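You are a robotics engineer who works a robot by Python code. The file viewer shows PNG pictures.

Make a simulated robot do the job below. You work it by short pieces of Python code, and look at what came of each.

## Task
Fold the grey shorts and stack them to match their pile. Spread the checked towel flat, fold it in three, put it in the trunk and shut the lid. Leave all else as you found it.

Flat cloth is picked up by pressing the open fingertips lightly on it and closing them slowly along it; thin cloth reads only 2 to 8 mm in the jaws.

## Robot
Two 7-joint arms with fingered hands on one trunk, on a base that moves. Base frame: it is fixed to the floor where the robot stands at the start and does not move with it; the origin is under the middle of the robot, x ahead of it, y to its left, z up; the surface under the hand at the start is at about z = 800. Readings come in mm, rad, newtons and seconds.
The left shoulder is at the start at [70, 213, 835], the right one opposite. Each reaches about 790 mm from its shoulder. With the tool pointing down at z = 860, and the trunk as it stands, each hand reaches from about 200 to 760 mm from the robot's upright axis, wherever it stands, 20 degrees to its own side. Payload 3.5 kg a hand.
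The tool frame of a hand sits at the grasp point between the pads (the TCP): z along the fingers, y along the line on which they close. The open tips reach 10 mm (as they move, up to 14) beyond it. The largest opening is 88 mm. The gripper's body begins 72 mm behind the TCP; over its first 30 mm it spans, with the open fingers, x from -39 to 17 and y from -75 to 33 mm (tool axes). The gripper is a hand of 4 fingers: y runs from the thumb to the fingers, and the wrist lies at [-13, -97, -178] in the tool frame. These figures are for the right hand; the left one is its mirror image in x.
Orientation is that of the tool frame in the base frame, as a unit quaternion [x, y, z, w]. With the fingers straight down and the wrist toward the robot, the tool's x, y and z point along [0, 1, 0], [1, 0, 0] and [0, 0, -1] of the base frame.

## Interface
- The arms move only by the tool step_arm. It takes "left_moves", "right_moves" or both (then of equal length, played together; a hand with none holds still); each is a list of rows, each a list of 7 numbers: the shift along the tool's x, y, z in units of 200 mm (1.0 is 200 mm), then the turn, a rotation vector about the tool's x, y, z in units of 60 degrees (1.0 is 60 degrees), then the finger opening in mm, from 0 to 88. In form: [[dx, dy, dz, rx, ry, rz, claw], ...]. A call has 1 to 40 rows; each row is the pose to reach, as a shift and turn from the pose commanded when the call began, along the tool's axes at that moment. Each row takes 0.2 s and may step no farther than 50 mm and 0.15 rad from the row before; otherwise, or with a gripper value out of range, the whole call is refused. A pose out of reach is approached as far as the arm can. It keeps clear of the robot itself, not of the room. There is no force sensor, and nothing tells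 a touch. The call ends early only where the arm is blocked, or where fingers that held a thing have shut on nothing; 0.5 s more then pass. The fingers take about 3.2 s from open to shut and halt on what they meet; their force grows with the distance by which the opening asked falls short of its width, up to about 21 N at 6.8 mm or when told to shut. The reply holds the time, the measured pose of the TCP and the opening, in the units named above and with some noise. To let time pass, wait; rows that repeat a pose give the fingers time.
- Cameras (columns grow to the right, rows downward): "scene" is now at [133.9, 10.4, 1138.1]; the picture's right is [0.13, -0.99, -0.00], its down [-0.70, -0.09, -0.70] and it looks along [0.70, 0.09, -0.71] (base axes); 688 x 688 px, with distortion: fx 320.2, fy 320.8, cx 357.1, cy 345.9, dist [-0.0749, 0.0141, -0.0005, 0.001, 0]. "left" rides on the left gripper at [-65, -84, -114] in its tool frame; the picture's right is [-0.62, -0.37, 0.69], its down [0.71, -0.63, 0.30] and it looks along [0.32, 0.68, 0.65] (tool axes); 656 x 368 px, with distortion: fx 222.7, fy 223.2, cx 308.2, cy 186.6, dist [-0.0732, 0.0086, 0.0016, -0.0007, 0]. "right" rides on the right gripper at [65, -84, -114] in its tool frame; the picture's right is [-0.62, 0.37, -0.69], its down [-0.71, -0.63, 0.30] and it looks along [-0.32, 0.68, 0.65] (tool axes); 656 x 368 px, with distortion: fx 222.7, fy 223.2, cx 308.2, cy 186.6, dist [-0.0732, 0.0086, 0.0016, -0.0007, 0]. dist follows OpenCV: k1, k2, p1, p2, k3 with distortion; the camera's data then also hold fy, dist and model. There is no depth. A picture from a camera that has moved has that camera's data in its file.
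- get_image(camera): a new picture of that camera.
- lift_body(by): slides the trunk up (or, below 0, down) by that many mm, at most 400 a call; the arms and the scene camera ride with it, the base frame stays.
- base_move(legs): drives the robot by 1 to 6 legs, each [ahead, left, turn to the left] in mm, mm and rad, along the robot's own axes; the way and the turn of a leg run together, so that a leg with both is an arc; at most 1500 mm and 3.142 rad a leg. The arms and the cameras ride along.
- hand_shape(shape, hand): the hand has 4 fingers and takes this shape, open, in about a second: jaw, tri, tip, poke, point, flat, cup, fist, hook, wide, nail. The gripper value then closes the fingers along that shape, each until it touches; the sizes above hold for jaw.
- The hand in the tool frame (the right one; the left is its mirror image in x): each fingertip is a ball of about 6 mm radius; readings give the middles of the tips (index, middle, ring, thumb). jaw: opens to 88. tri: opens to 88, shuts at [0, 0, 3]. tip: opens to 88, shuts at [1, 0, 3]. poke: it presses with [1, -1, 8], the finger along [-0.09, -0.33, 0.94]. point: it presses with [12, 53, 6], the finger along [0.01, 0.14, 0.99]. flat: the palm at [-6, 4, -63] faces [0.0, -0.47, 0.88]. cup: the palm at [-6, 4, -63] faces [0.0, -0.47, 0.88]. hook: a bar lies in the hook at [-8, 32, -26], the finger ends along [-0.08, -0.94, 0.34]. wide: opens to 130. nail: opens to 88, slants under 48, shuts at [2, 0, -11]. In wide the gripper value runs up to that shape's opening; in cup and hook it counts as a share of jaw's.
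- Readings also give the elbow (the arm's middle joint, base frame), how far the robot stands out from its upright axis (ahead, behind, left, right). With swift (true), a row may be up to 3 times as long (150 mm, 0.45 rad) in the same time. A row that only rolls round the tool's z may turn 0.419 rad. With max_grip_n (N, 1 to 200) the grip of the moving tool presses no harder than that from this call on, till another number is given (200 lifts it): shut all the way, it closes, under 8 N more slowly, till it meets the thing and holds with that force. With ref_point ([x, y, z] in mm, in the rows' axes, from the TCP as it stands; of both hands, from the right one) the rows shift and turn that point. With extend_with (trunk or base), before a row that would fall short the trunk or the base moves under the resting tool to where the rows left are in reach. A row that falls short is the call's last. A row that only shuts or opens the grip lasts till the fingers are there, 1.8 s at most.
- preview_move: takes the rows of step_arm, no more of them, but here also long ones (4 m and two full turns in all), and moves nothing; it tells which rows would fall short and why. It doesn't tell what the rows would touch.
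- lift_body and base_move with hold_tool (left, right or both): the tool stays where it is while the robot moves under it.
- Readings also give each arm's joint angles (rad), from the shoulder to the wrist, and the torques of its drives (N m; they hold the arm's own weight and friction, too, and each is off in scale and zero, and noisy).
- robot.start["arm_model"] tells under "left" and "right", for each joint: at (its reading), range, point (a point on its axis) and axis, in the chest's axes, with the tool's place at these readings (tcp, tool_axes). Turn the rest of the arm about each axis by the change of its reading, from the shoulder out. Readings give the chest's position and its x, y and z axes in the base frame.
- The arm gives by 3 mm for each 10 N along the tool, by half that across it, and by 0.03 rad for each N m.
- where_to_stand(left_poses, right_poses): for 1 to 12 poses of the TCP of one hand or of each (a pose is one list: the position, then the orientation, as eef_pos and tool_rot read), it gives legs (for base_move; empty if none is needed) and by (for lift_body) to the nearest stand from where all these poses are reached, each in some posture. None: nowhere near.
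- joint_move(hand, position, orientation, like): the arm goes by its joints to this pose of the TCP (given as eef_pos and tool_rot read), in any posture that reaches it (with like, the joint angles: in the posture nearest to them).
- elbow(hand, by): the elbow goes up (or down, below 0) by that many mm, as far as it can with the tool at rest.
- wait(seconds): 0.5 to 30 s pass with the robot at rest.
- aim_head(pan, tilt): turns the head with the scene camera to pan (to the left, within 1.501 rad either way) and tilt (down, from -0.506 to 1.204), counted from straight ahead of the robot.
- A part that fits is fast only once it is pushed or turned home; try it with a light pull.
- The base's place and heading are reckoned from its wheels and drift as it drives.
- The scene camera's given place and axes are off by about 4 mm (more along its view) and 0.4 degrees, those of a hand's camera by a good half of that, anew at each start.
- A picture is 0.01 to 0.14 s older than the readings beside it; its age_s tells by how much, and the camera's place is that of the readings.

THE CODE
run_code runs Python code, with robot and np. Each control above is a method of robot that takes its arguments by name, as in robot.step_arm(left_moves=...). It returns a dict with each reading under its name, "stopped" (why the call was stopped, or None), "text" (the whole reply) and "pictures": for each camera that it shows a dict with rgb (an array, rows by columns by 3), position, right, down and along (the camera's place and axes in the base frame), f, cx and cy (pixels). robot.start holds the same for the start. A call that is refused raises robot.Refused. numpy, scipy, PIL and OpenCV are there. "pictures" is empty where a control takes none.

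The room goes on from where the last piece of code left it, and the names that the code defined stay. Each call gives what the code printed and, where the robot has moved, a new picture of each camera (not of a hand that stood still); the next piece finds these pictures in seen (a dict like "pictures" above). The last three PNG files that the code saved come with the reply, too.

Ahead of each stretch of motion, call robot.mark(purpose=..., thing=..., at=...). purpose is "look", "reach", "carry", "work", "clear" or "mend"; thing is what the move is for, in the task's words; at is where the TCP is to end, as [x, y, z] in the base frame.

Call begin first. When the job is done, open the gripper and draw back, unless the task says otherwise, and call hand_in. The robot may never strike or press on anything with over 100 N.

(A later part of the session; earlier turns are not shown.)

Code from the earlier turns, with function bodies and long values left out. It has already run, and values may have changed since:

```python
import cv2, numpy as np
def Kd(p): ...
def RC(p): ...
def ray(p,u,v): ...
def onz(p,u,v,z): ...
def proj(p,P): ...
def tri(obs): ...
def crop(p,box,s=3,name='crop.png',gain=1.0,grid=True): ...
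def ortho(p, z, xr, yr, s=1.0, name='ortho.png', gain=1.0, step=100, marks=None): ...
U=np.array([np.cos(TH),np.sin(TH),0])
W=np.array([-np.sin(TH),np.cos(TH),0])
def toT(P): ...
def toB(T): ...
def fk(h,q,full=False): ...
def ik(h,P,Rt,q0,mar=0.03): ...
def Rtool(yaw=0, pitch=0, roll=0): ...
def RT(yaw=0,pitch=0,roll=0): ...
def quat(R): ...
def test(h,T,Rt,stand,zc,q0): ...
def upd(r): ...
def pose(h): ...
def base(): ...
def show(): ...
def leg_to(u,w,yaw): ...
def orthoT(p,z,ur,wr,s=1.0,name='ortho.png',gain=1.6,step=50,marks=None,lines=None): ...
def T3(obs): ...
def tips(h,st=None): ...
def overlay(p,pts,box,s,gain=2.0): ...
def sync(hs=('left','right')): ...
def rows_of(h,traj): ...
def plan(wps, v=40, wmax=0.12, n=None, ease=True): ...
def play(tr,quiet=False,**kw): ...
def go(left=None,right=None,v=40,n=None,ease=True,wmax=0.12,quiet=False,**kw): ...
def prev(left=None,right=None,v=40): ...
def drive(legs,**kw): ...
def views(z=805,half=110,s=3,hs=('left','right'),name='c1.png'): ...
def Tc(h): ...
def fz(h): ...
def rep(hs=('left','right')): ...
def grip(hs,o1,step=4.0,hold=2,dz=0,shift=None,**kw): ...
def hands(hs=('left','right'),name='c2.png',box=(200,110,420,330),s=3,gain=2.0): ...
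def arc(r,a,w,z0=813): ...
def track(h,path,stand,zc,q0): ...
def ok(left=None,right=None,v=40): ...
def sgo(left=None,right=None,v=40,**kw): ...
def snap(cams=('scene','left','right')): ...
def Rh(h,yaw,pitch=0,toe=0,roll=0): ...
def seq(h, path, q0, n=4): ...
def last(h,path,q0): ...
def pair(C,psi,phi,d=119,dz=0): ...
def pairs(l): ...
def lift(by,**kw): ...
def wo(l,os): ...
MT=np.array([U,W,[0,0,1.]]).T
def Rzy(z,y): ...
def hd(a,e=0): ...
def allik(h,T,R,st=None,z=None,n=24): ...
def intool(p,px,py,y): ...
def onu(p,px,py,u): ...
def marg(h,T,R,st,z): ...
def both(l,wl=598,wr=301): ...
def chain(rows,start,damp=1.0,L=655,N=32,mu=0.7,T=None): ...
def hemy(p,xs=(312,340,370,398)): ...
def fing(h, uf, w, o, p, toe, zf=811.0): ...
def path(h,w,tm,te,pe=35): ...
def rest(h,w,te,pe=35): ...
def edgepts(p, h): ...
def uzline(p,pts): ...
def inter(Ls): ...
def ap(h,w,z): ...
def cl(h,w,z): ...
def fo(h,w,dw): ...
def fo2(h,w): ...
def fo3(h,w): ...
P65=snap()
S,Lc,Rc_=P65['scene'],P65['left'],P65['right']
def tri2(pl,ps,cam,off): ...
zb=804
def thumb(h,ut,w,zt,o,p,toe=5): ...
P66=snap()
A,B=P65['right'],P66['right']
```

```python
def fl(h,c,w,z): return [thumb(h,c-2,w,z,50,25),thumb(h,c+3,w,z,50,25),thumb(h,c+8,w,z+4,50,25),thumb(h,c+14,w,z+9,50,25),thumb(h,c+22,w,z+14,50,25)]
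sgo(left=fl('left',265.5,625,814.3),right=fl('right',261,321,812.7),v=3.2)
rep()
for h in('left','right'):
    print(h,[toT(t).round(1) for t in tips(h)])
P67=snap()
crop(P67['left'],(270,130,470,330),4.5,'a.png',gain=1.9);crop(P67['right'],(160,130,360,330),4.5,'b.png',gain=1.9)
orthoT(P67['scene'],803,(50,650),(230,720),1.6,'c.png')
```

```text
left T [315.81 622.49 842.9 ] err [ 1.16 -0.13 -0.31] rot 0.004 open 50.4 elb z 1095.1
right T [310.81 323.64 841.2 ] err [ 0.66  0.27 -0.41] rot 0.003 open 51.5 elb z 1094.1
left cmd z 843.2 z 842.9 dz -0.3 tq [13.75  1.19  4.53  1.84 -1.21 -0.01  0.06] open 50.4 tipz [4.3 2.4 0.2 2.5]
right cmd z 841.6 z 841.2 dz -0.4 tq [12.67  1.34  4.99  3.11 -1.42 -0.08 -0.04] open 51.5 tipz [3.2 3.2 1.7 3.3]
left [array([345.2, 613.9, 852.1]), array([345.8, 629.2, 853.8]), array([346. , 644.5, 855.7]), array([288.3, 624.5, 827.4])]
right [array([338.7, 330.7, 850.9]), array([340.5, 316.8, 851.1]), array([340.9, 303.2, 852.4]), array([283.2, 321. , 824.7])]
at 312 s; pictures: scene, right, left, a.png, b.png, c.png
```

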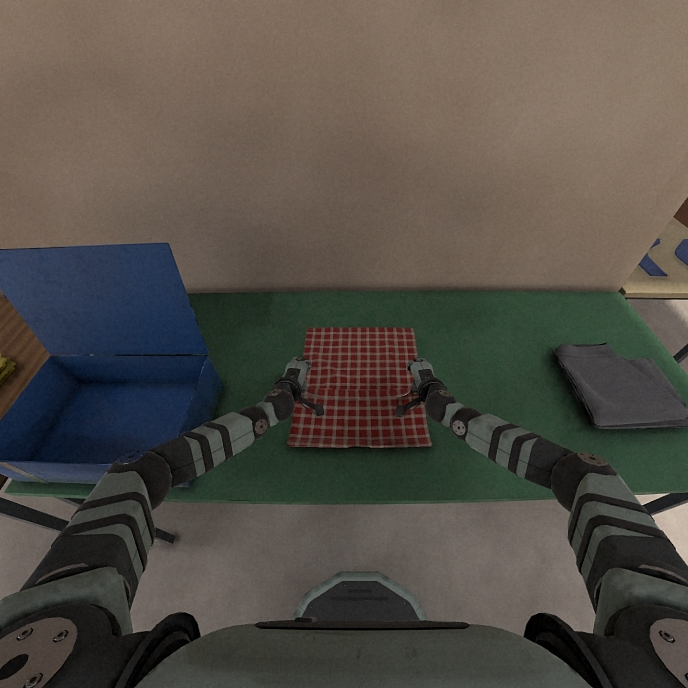

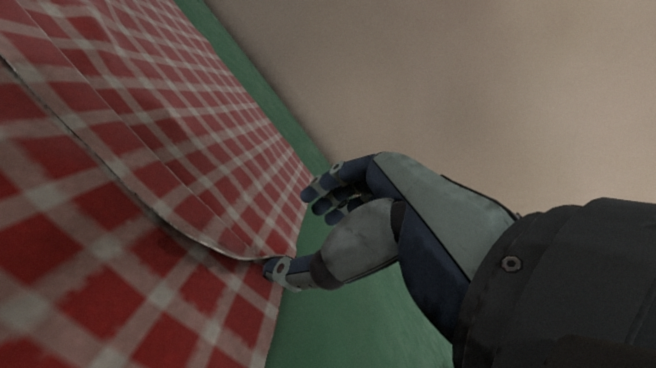

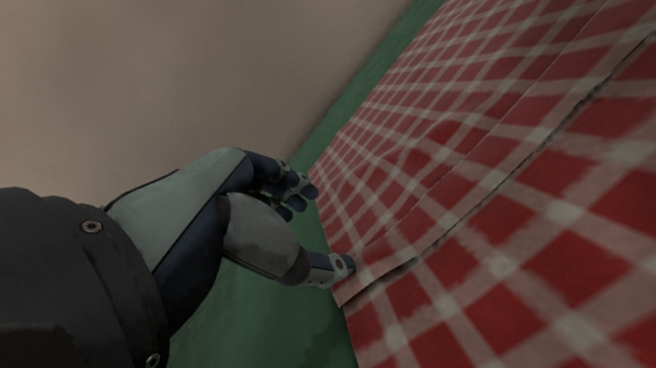

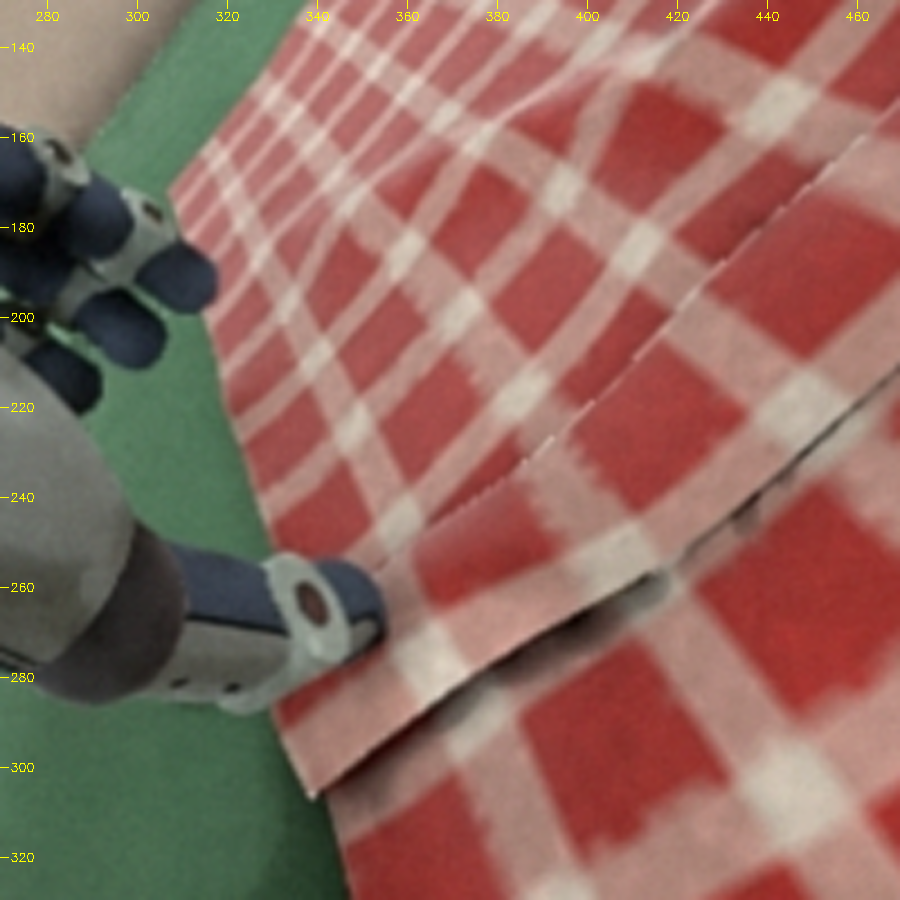

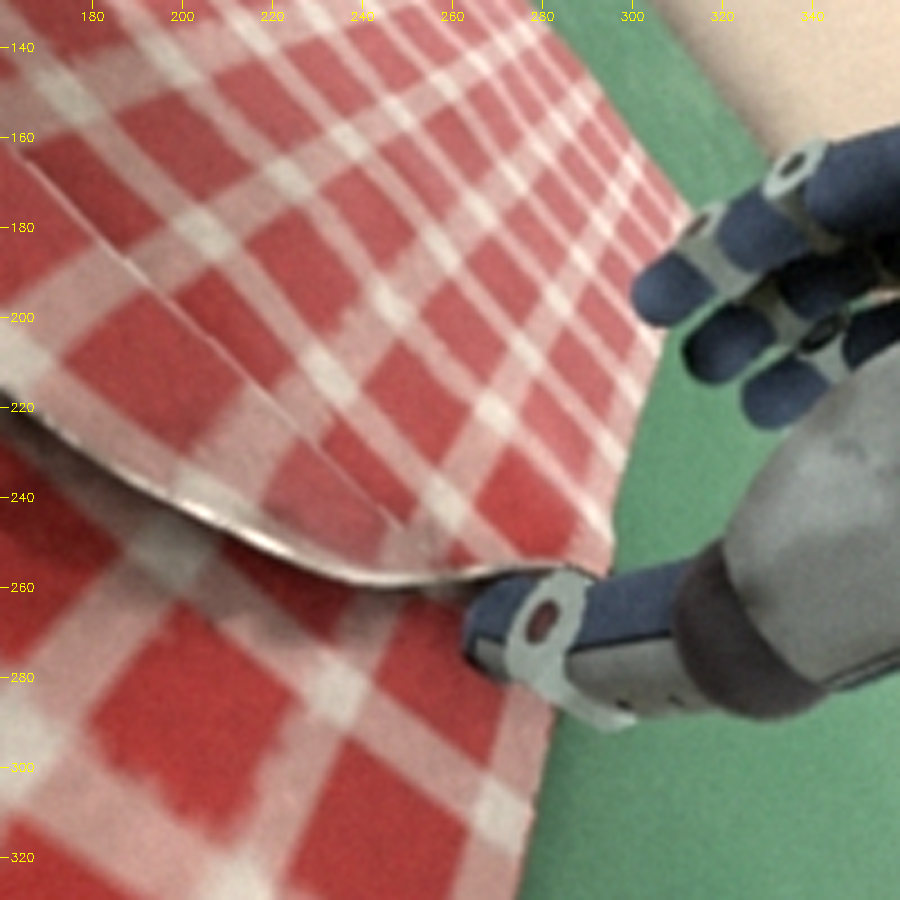

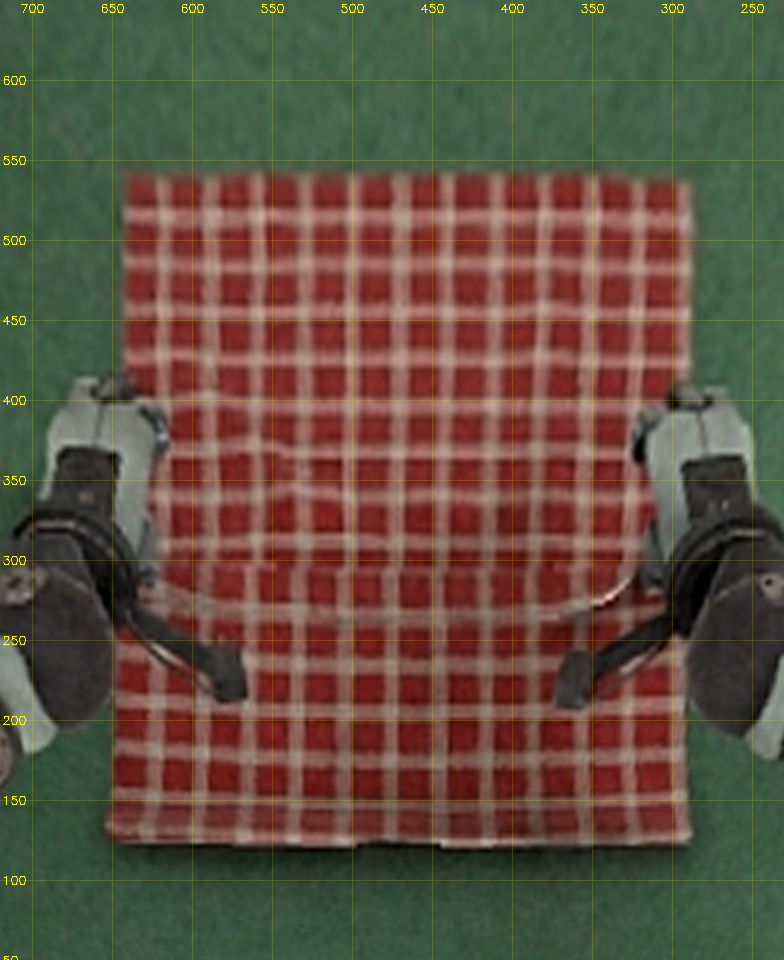

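```python
def onw(p,px,py,w):
    d=ray(p,px,py); d=np.array(d[-1] if isinstance(d,tuple) else d).ravel()
    c=toT(p['position']);dd=MT.T@d
    return c+dd*(w-c[1])/dd[1]
B=P67['left'];print(toT(B['position']))
for w in(649,652):
    print(w,[(n,onw(B,*q,w).round(1)) for n,q in[('flap corner',(338.5,307)),('flap side',(331,287)),('top',(343,310)),('top',(347,330)),('base',(329,243)),('base',(322,222))]])
for w in(622,624):
    print(w,[(n,onw(B,*q,w).round(1)) for n,q in[('flap patch',(365,277)),('flap edge',(370,284)),('top line2',(376,289)),('top line3',(394,329)),('base',(358,246)),('base',(348,224))]])
for w in(593,595):
    print(w,[(n,onw(B,*q,w).round(1)) for n,q in[('flap patch',(407,252)),('flap edge',(413,258)),('top line3',(446,303)),('base',(385,218)),('base',(372,198))]])
B=P67['right'];print(toT(B['position']))
crop(B,(200,210,320,310),8,'b.png',gain=2.0)
```

```text
[187.51 568.4  911.7 ]
649 [('flap corner', array([286. , 649. , 811.2])), ('flap side', array([301.4, 649. , 813.8])), ('top', array([285.2, 649. , 807.4])), ('top', array([270.9, 649. , 808.8])), ('base', array([362.1, 649. , 801. ])), ('base', array([399.7, 649. , 802.2]))]
652 [('flap corner', array([289.6, 652. , 807.5])), ('flap side', array([305.6, 652. , 810.2])), ('top', array([288.8, 652. , 803.6])), ('top', array([274., 652., 805.])), ('base', array([368.6, 652. , 796.8])), ('base', array([407.6, 652. , 798.1]))]
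622 [('flap patch', array([288.2, 622. , 812. ])), ('flap edge', array([283.7, 622. , 809.7])), ('top line2', array([281.9, 622. , 805.2])), ('top line3', array([255.6, 622. , 805.8])), ('base', array([326.9, 622. , 801.8])), ('base', array([360.8, 622. , 800.6]))]
624 [('flap patch', array([292. , 624. , 808.2])), ('flap edge', array([287.3, 624. , 805.9])), ('top line2', array([285.5, 624. , 801.2])), ('top line3', array([258.1, 624. , 801.8])), ('base', array([332.1, 624. , 797.7])), ('base', array([367.3, 624. , 796.4]))]
593 [('flap patch', array([286.3, 593. , 805.1])), ('flap edge', array([282.7, 593. , 802.2])), ('top line3', array([250.1, 593. , 804.7])), ('base', array([337.9, 593. , 793.1])), ('base', array([392.3, 593. , 780.2]))]
595 [('flap patch', array([294.3, 595. , 796.4])), ('flap edge', array([290.5, 595. , 793.3])), ('top line3', array([255.1, 595. , 795.9])), ('base', array([350.1, 595. , 783.4])), ('base', array([409. , 595. , 769.5]))]
[183.36 376.69 909.  ]
at 312 s; pictures: b.png
```

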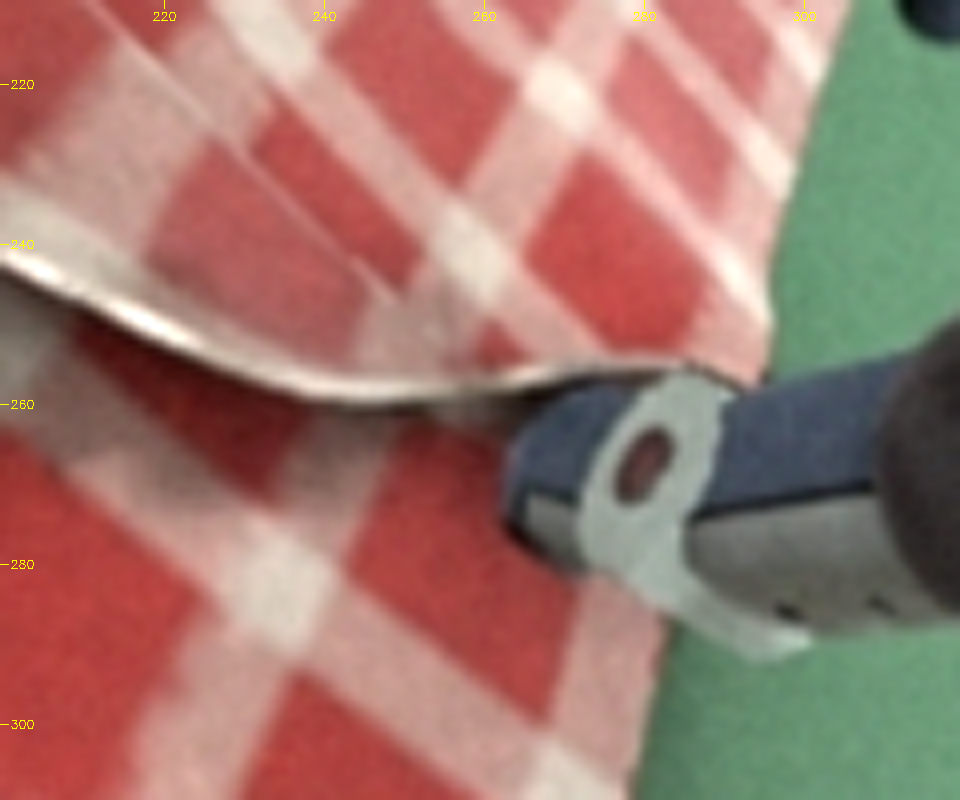

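```python
sgo(left=[thumb('left',280,615,833,50,25,8),thumb('left',268,590,836,50,25,12),thumb('left',258,560,836,50,25,16)],
    right=[thumb('right',297,322,828,50,25),thumb('right',312,323,826,50,23),thumb('right',324,323,816,50,20)],n=10)
rep()
for h in('left','right'):
    print(h,[toT(t).round(1) for t in tips(h)])
P68=snap()
crop(P68['right'],(60,60,360,368),3,'b.png',gain=1.9)
orthoT(P68['scene'],803,(50,650),(230,720),1.6,'c.png')
```

```text
left T [285.11 552.18 851.  ] err [ 0.91 -0.3   0.09] rot 0.004 open 50.4 elb z 1096.1
right T [354.   325.58 828.1 ] err [ 1.66  0.1  -0.38] rot 0.002 open 51.5 elb z 1103.1
left cmd z 850.9 z 851.0 dz 0.1 tq [13.06  0.84  4.98  2.31 -1.16 -0.13  0.06] open 50.4 tipz [4.3 2.4 0.2 2.5]
right cmd z 828.5 z 828.1 dz -0.4 tq [14.51 -0.54  3.79  2.41 -1.35 -0.13 -0.02] open 51.5 tipz [3.2 3.2 1.7 3.3]
left [array([312.3, 538.2, 860.1]), array([315.8, 553.1, 861.9]), array([318.9, 568. , 863.8]), array([258.4, 559.4, 835.5])]
right [array([382.6, 332.7, 835.3]), array([384.4, 318.8, 835.5]), array([384.9, 305.2, 836.9]), array([325.1, 322.8, 814. ])]
at 315 s; pictures: scene, right, left, b.png, c.png
```

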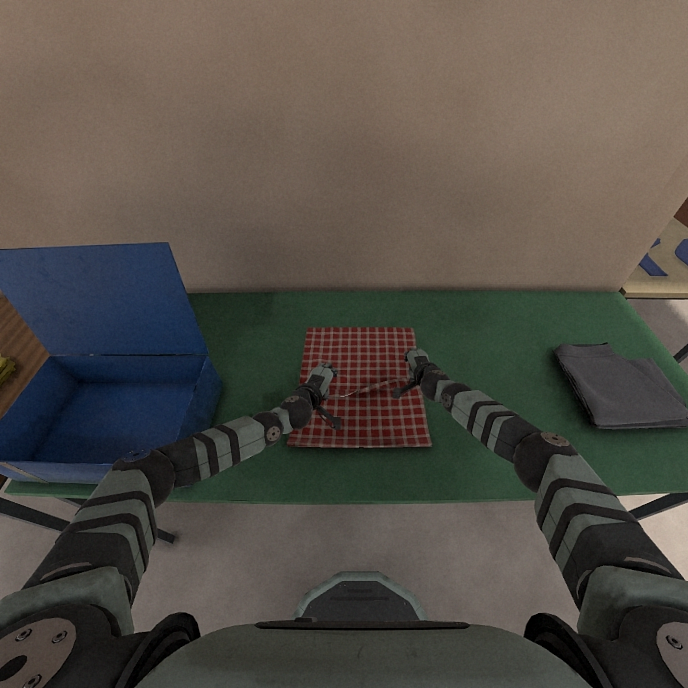

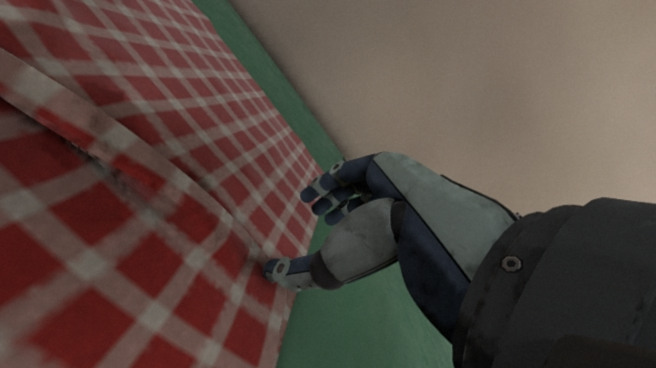

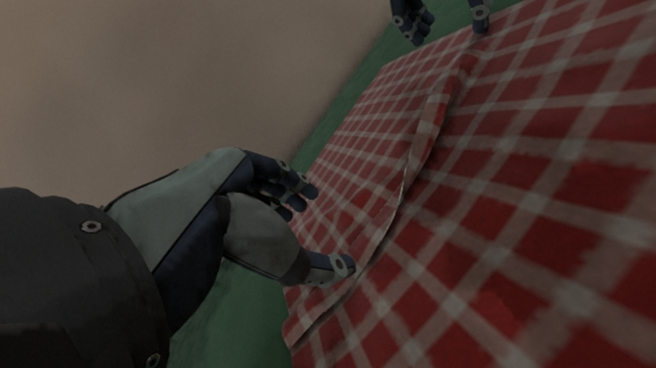

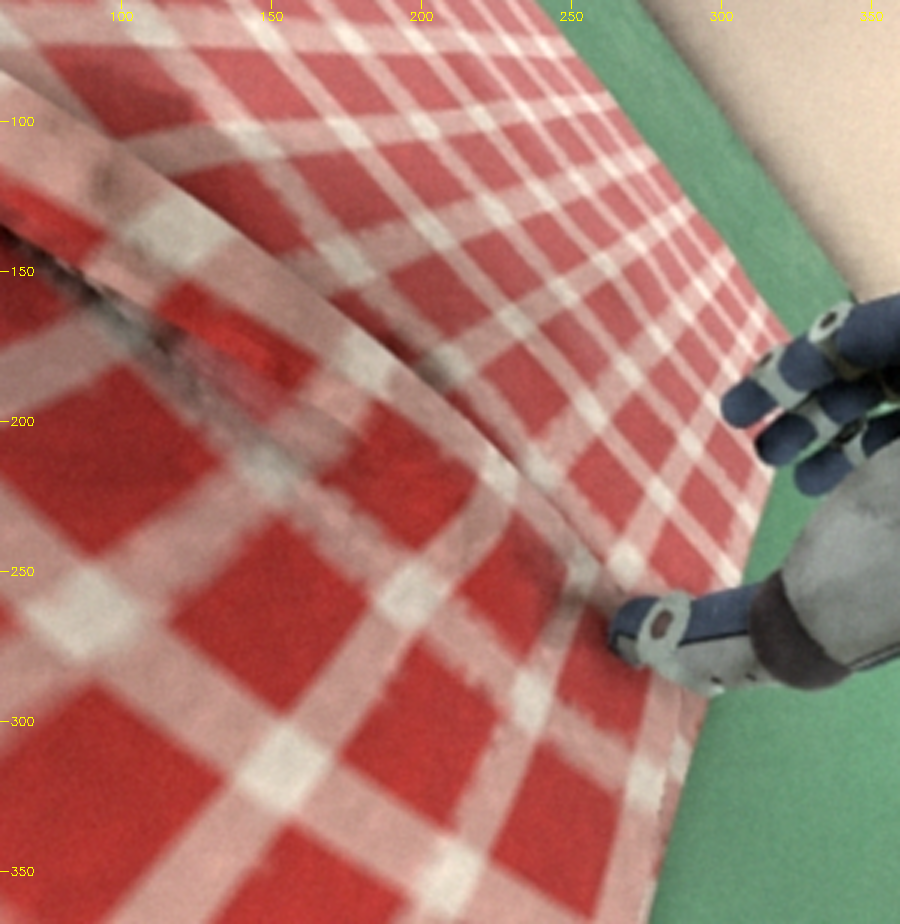

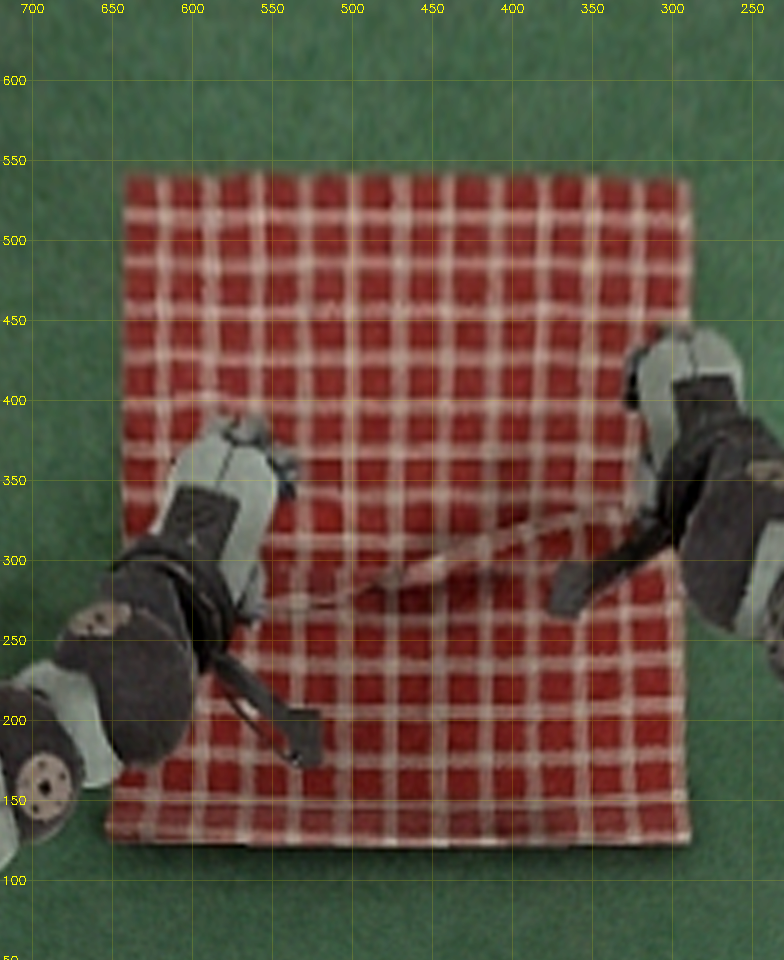

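```python
q=snap(('scene',));orthoT(q['scene'],803,(200,400),(230,720),2,'a.png')
wpL=[thumb('left',256,490,828,50,25,24),thumb('left',264,464,819.5,50,25,25),thumb('left',296,466,820.5,50,25,25),thumb('left',315,490,821,50,24,23),thumb('left',320,560,821,50,22,16),thumb('left',326,632,819,50,20,10)]
sgo(left=wpL,v=12)
P69=snap()
crop(P69['left'],(270,60,656,368),2.5,'b.png',gain=1.9)
orthoT(P69['scene'],803,(50,650),(230,720),1.6,'c.png')
```

```text
left T [355.13 626.89 831.2 ] err [ 1.11 -0.18 -0.28] rot 0.003 open 50.1 elb z 1107.2
at 322 s; pictures: scene, left, a.png, b.png, c.png
```

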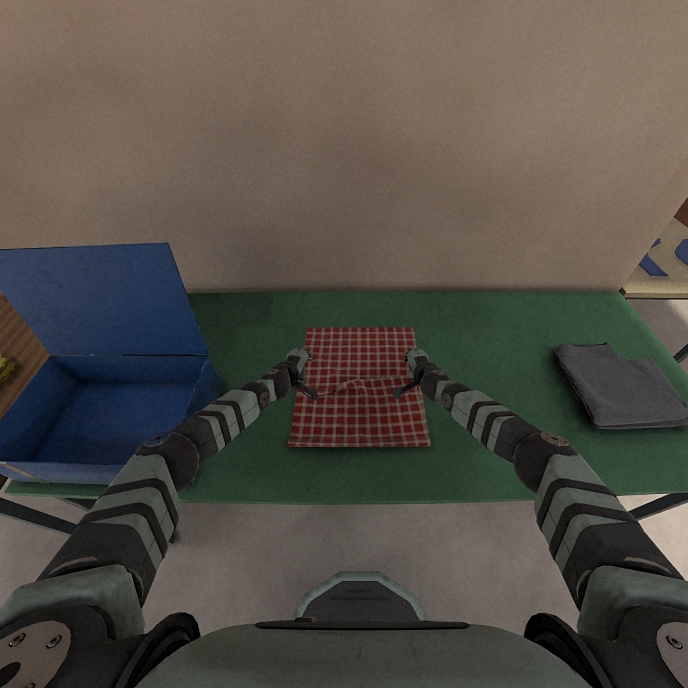

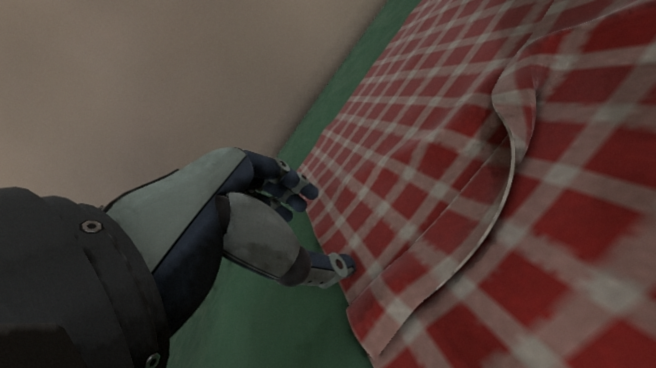

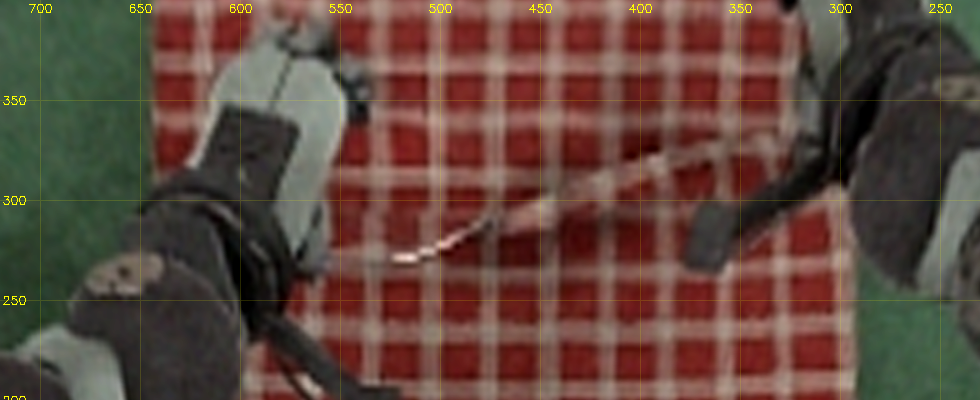

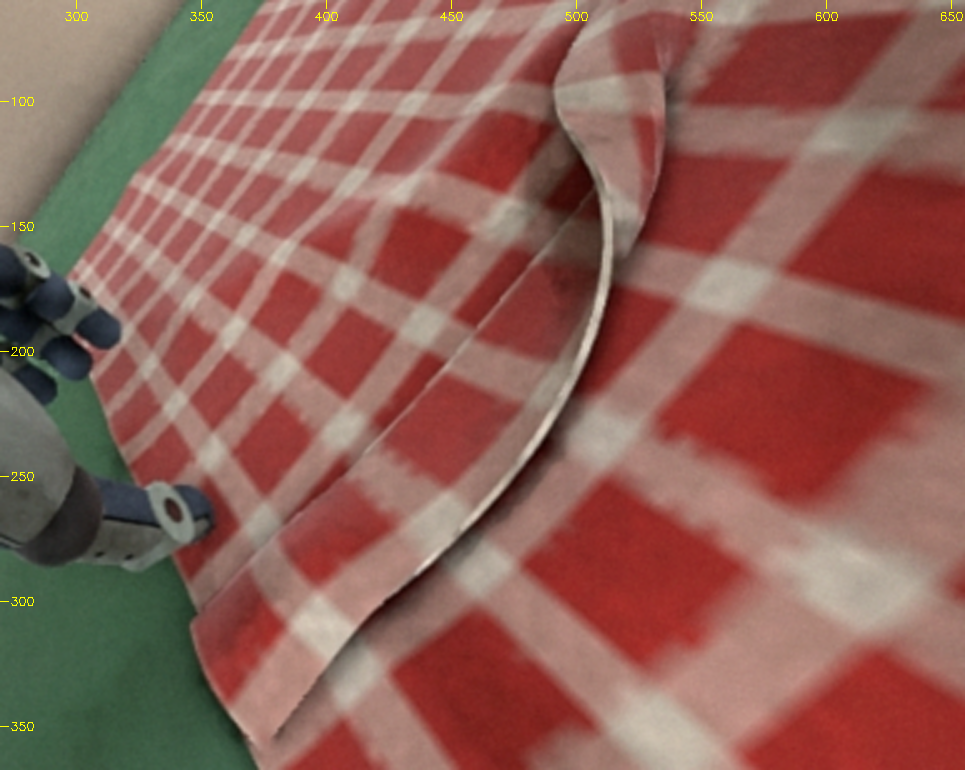

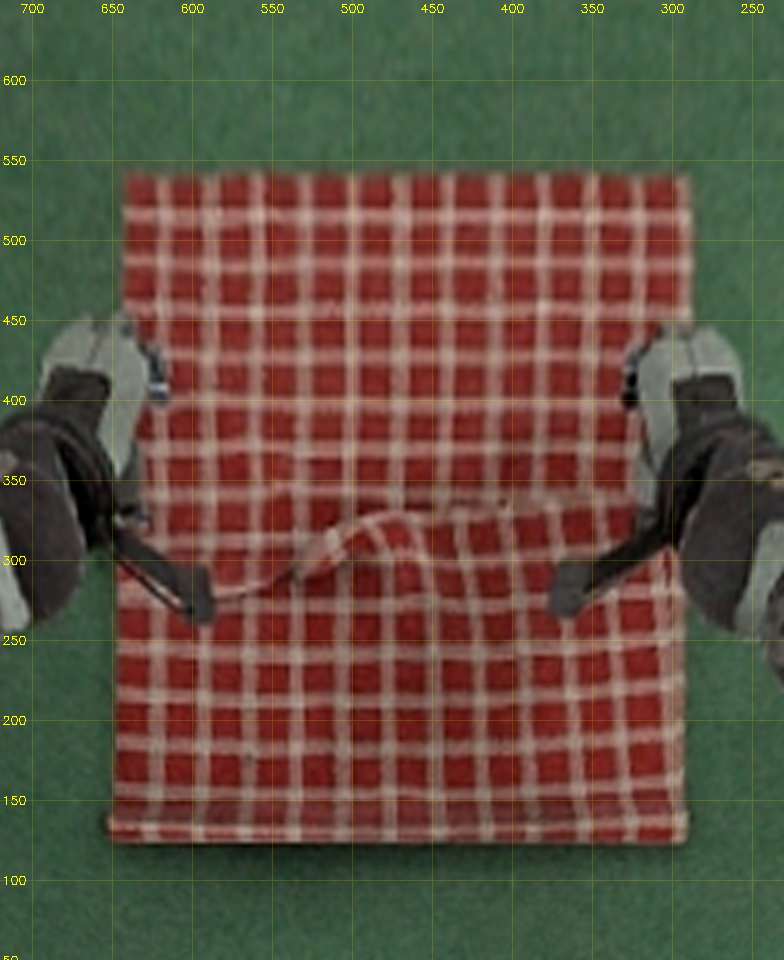

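```python
B=P69['left'];print(toT(B['position']))
for q in[(373,362),(412,314),(455,272),(478,244),(496,215),(513,160)]:
    print(q,[toT(onz(B,*q,z)).round().tolist() for z in(810,815,820,825,830)])
print('crease',[toT(onz(B,*q,808)).round() for q in[(346,309),(380,272),(415,243),(450,203)]])
print('top line2',[toT(onz(B,*q,807)).round() for q in[(412,330),(462,286),(509,235),(562,175)]])
crop(P69['scene'],(285,365,385,415),9,'c.png',gain=1.9)
S=P69['scene']
for q in[(320,395),(326,394),(332,391.5)]:
    print(q,[(toT(onz(S,*q,z))+[10,1,0]).round().tolist() for z in(810,815,820,825,830)])
```

```text
[228.34 583.16 909.9 ]
(373, 362) [[282.0, 645.0, 810.0], [279.0, 642.0, 815.0], [277.0, 639.0, 820.0], [274.0, 636.0, 825.0], [271.0, 632.0, 830.0]]
(412, 314) [[285.0, 616.0, 810.0], [282.0, 614.0, 815.0], [279.0, 613.0, 820.0], [276.0, 611.0, 825.0], [274.0, 610.0, 830.0]]
(455, 272) [[284.0, 590.0, 810.0], [281.0, 589.0, 815.0], [279.0, 589.0, 820.0], [276.0, 589.0, 825.0], [273.0, 588.0, 830.0]]
(478, 244) [[285.0, 575.0, 810.0], [282.0, 575.0, 815.0], [279.0, 576.0, 820.0], [276.0, 576.0, 825.0], [274.0, 576.0, 830.0]]
(496, 215) [[287.0, 561.0, 810.0], [284.0, 562.0, 815.0], [281.0, 563.0, 820.0], [278.0, 564.0, 825.0], [276.0, 565.0, 830.0]]
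(513, 160) [[297.0, 535.0, 810.0], [294.0, 538.0, 815.0], [290.0, 540.0, 820.0], [287.0, 542.0, 825.0], [284.0, 545.0, 830.0]]
crease [array([315., 648., 808.]), array([315., 618., 808.]), array([310., 592., 808.]), array([310., 565., 808.])]
top line2 [array([282., 621., 807.]), array([280., 592., 807.]), array([280., 565., 807.]), array([280., 535., 807.])]
(320, 395) [[281.0, 579.0, 810.0], [277.0, 578.0, 815.0], [274.0, 578.0, 820.0], [271.0, 577.0, 825.0], [268.0, 576.0, 830.0]]
(326, 394) [[284.0, 563.0, 810.0], [281.0, 562.0, 815.0], [277.0, 562.0, 820.0], [274.0, 561.0, 825.0], [271.0, 560.0, 830.0]]
(332, 391.5) [[292.0, 546.0, 810.0], [289.0, 546.0, 815.0], [286.0, 545.0, 820.0], [282.0, 545.0, 825.0], [279.0, 545.0, 830.0]]
at 322 s; pictures: c.png
```

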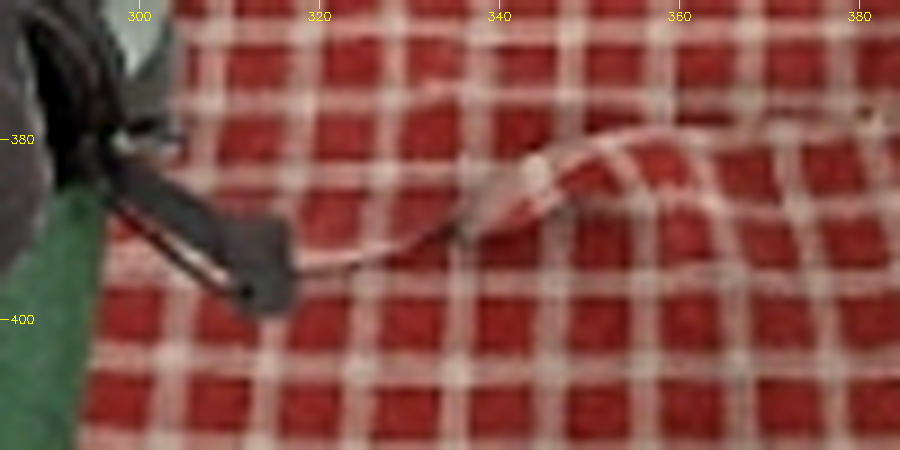

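```python
wpL=[thumb('left',300,610,842,50,23,12),thumb('left',266,568,836,50,25,14),thumb('left',264,553,817,50,25,14),thumb('left',286,555,816.5,50,25,14),thumb('left',295,580,821,50,25,13),thumb('left',304,600,827,50,24,12),thumb('left',320,606,827,50,22,11),thumb('left',335,608,816,50,20,10)]
sgo(left=wpL,v=10)
P70=snap()
crop(P70['left'],(270,60,656,368),2.5,'b.png',gain=1.9)
orthoT(P70['scene'],803,(50,650),(230,720),1.6,'c.png')
```

```text
left T [363.84 602.8  828.2 ] err [ 0.83 -0.26 -0.28] rot 0.005 open 50.1 elb z 1108.1
at 328 s; pictures: scene, left, b.png, c.png
```

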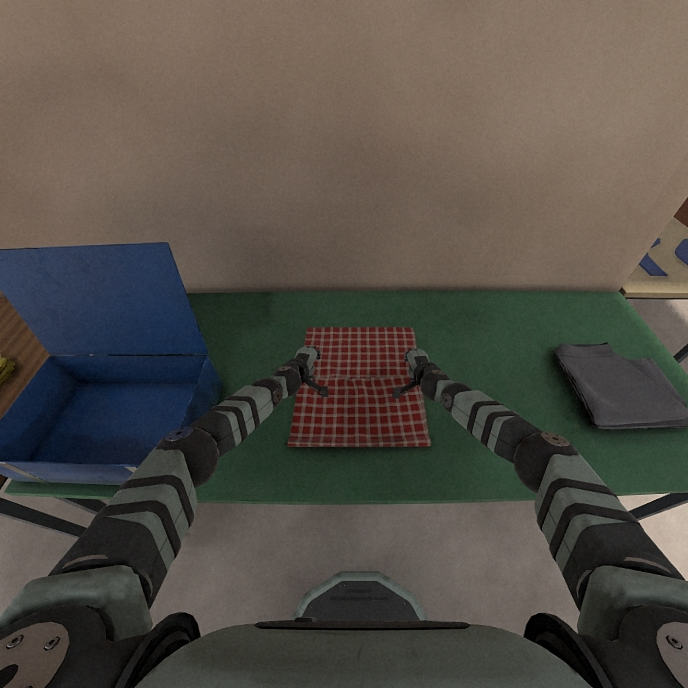

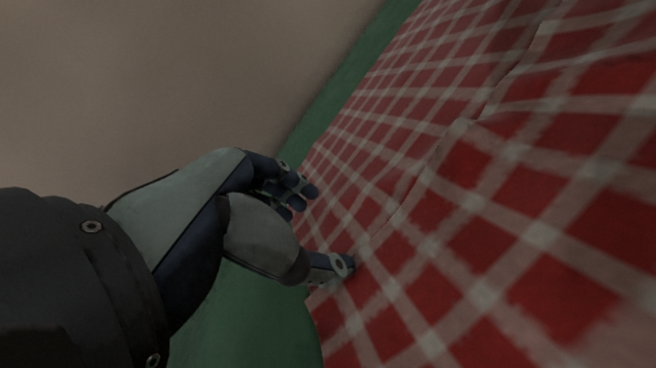

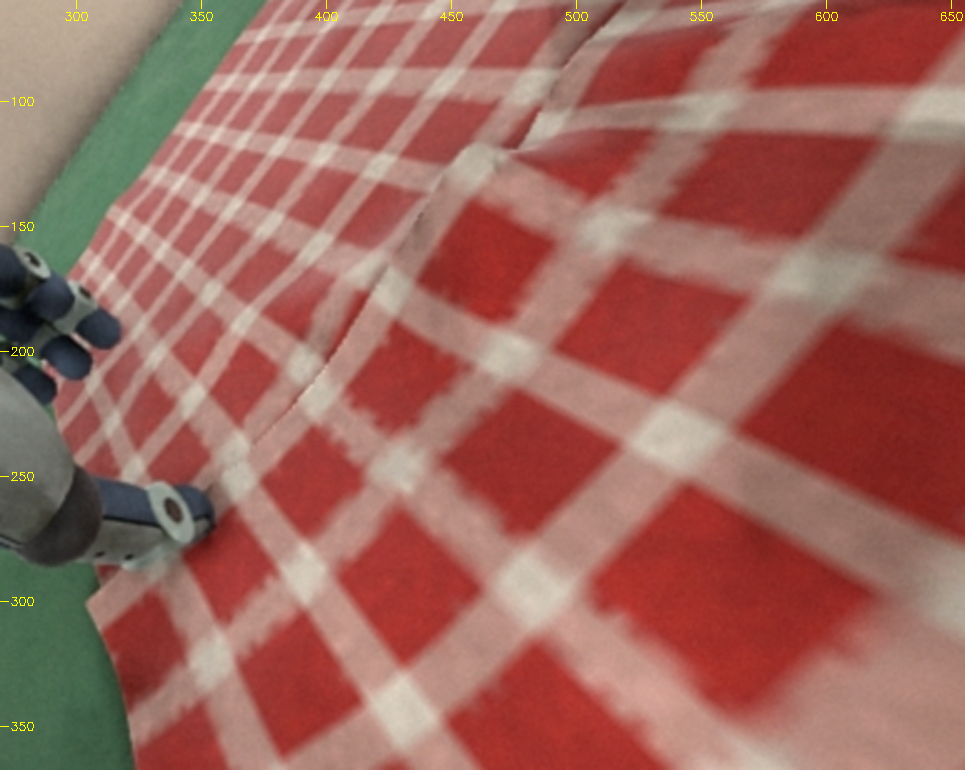

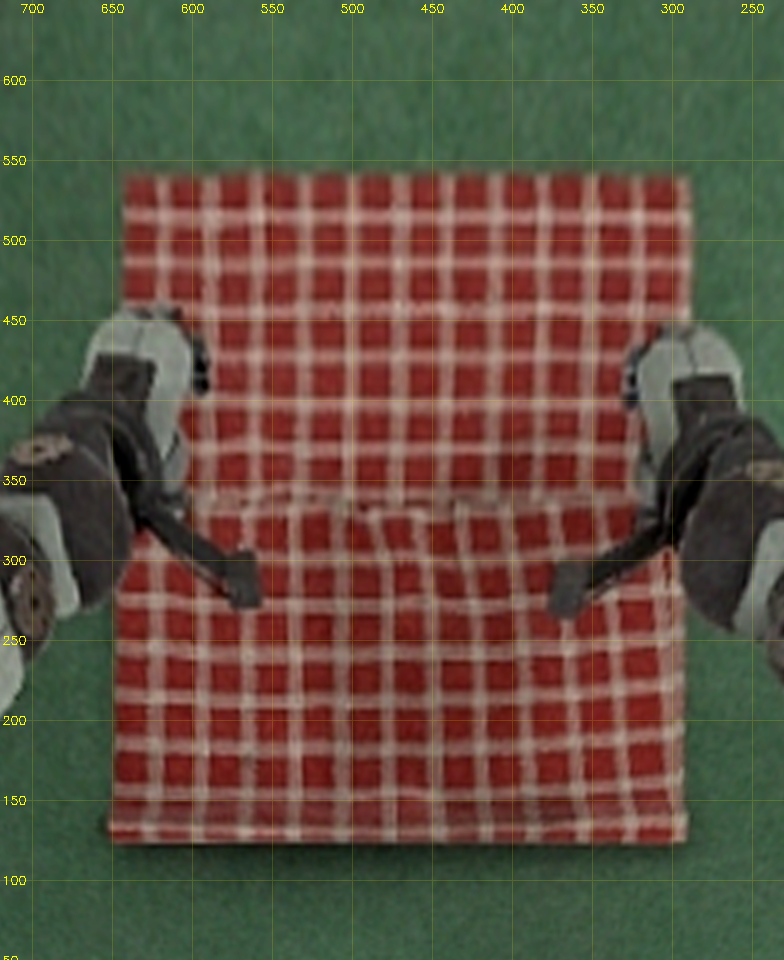

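```python
robot.mark(purpose='work',thing='checked towel',at=toB(fing('right',132,375,36,-8,12,815)[0]).tolist())
def pat(h,w0,w): return [thumb(h,330 if h=='left' else 320,w0,845,48,18,10),fing(h,215,w,40,0,12,868),fing(h,156,w,36,-8,12,845),fing(h,151,w,36,-8,12,825),fing(h,133,w,36,-8,12,814.5)]
sgo(left=pat('left',606,570),right=pat('right',325,375),v=20)
rep()
P71=snap()
orthoT(P71['scene'],803,(50,650),(230,720),1.6,'c.png')
```

```text
left T [109.3  569.99 821.  ] err [ 1.01 -0.01  0.19] rot 0.004 open 34.7 elb z 1094.9
right T [109.37 374.67 820.9 ] err [ 1.08 -0.33  0.09] rot 0.002 open 36.4 elb z 1096.1
left cmd z 820.8 z 821.0 dz 0.2 tq [11.34  0.9   5.12  2.8  -0.65  0.27  0.02] open 34.7 tipz [3.6 2.8 0.1 2.4]
right cmd z 820.8 z 820.9 dz 0.1 tq [ 9.74  1.16  5.11  3.8  -0.76  0.15 -0.06] open 36.4 tipz [2.9 2.8 1.2 3.5]
at 332 s; pictures: scene, right, left, c.png
```

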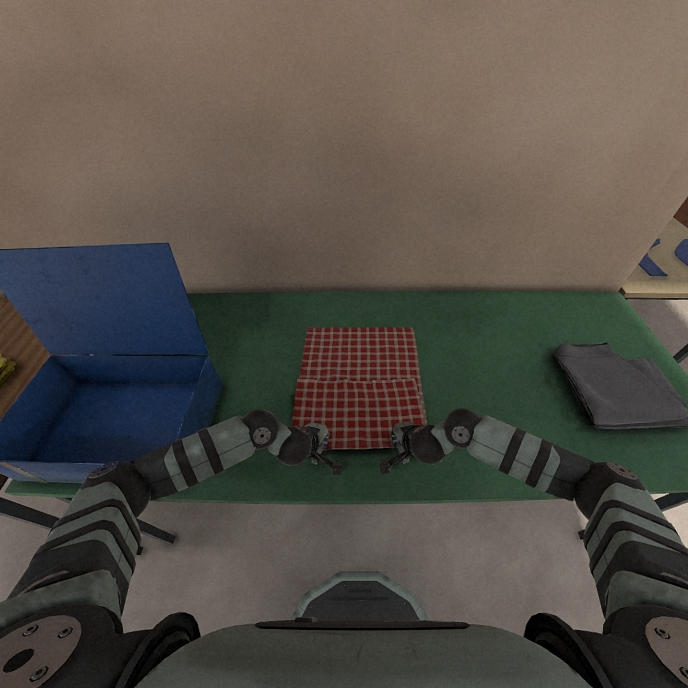

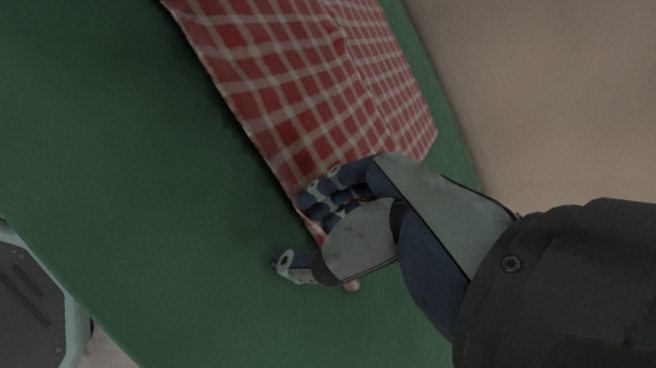

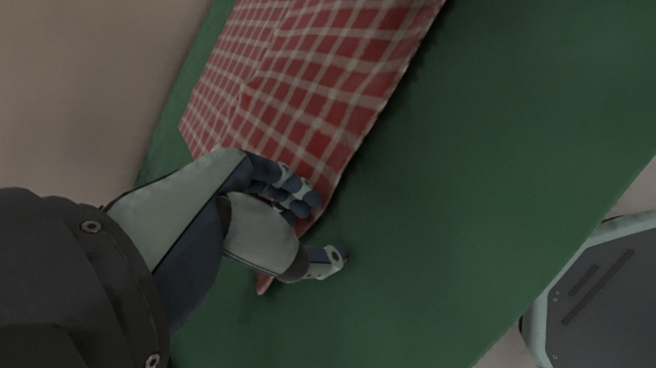

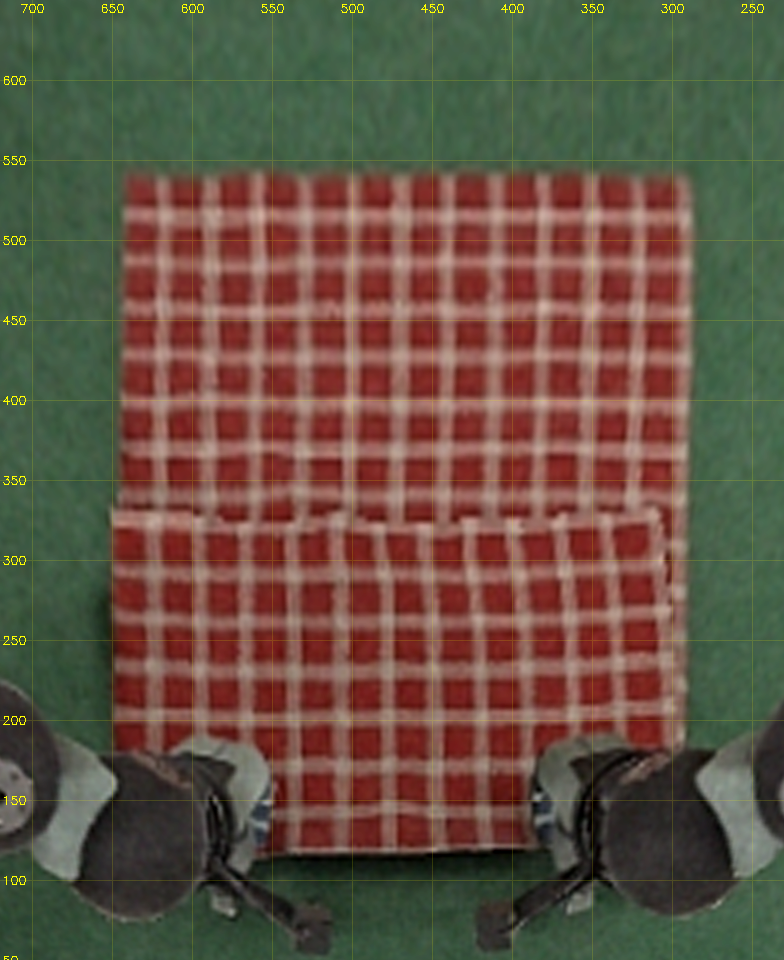

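```python
robot.mark(purpose='work',thing='checked towel',at=toB(fing('right',47,375,36,-6,12,811.5)[0]).tolist())
def dr(h,w): return [fing(h,134,w,36,-8,12,811.3),fing(h,46,w,36,-6,12,810.8)]
tr=plan({'left':dr('left',570)[:1],'right':dr('right',375)[:1]},n=2)
play(tr,quiet=True);rep()
sgo(left=dr('left',570)[1:],right=dr('right',375)[1:],v=14)
rep()
P72=snap()
orthoT(P72['scene'],803,(-30,570),(230,720),1.6,'c.png')
```

```text
left cmd z 817.6 z 817.6 dz -0.0 tq [10.53  1.51  4.27  2.69 -0.56  0.24  0.  ] open 35.6 tipz [2.1 2.8 0.1 2.4]
right cmd z 817.6 z 818.0 dz 0.4 tq [ 9.99  1.33  5.36  4.02 -0.63  0.19  0.02] open 36.7 tipz [2.9 2.8 1.2 3.5]
left T [ 21.32 570.22 815.9 ] err [ 0.23  0.22 -0.39] rot 0.004 open 34.7 elb z 1085.0
right T [ 21.78 374.73 816.5 ] err [ 0.69 -0.27  0.21] rot 0.005 open 36.4 elb z 1088.2
left cmd z 816.3 z 815.9 dz -0.4 tq [ 8.6   1.76  4.33  3.57 -0.52  0.13  0.05] open 34.7 tipz [2.1 2.8 0.1 2.4]
right cmd z 816.3 z 816.5 dz 0.2 tq [ 8.23  1.92  4.54  4.45 -0.57  0.06 -0.06] open 36.4 tipz [2.9 2.8 1.2 3.5]
at 336 s; pictures: scene, right, left, c.png
```

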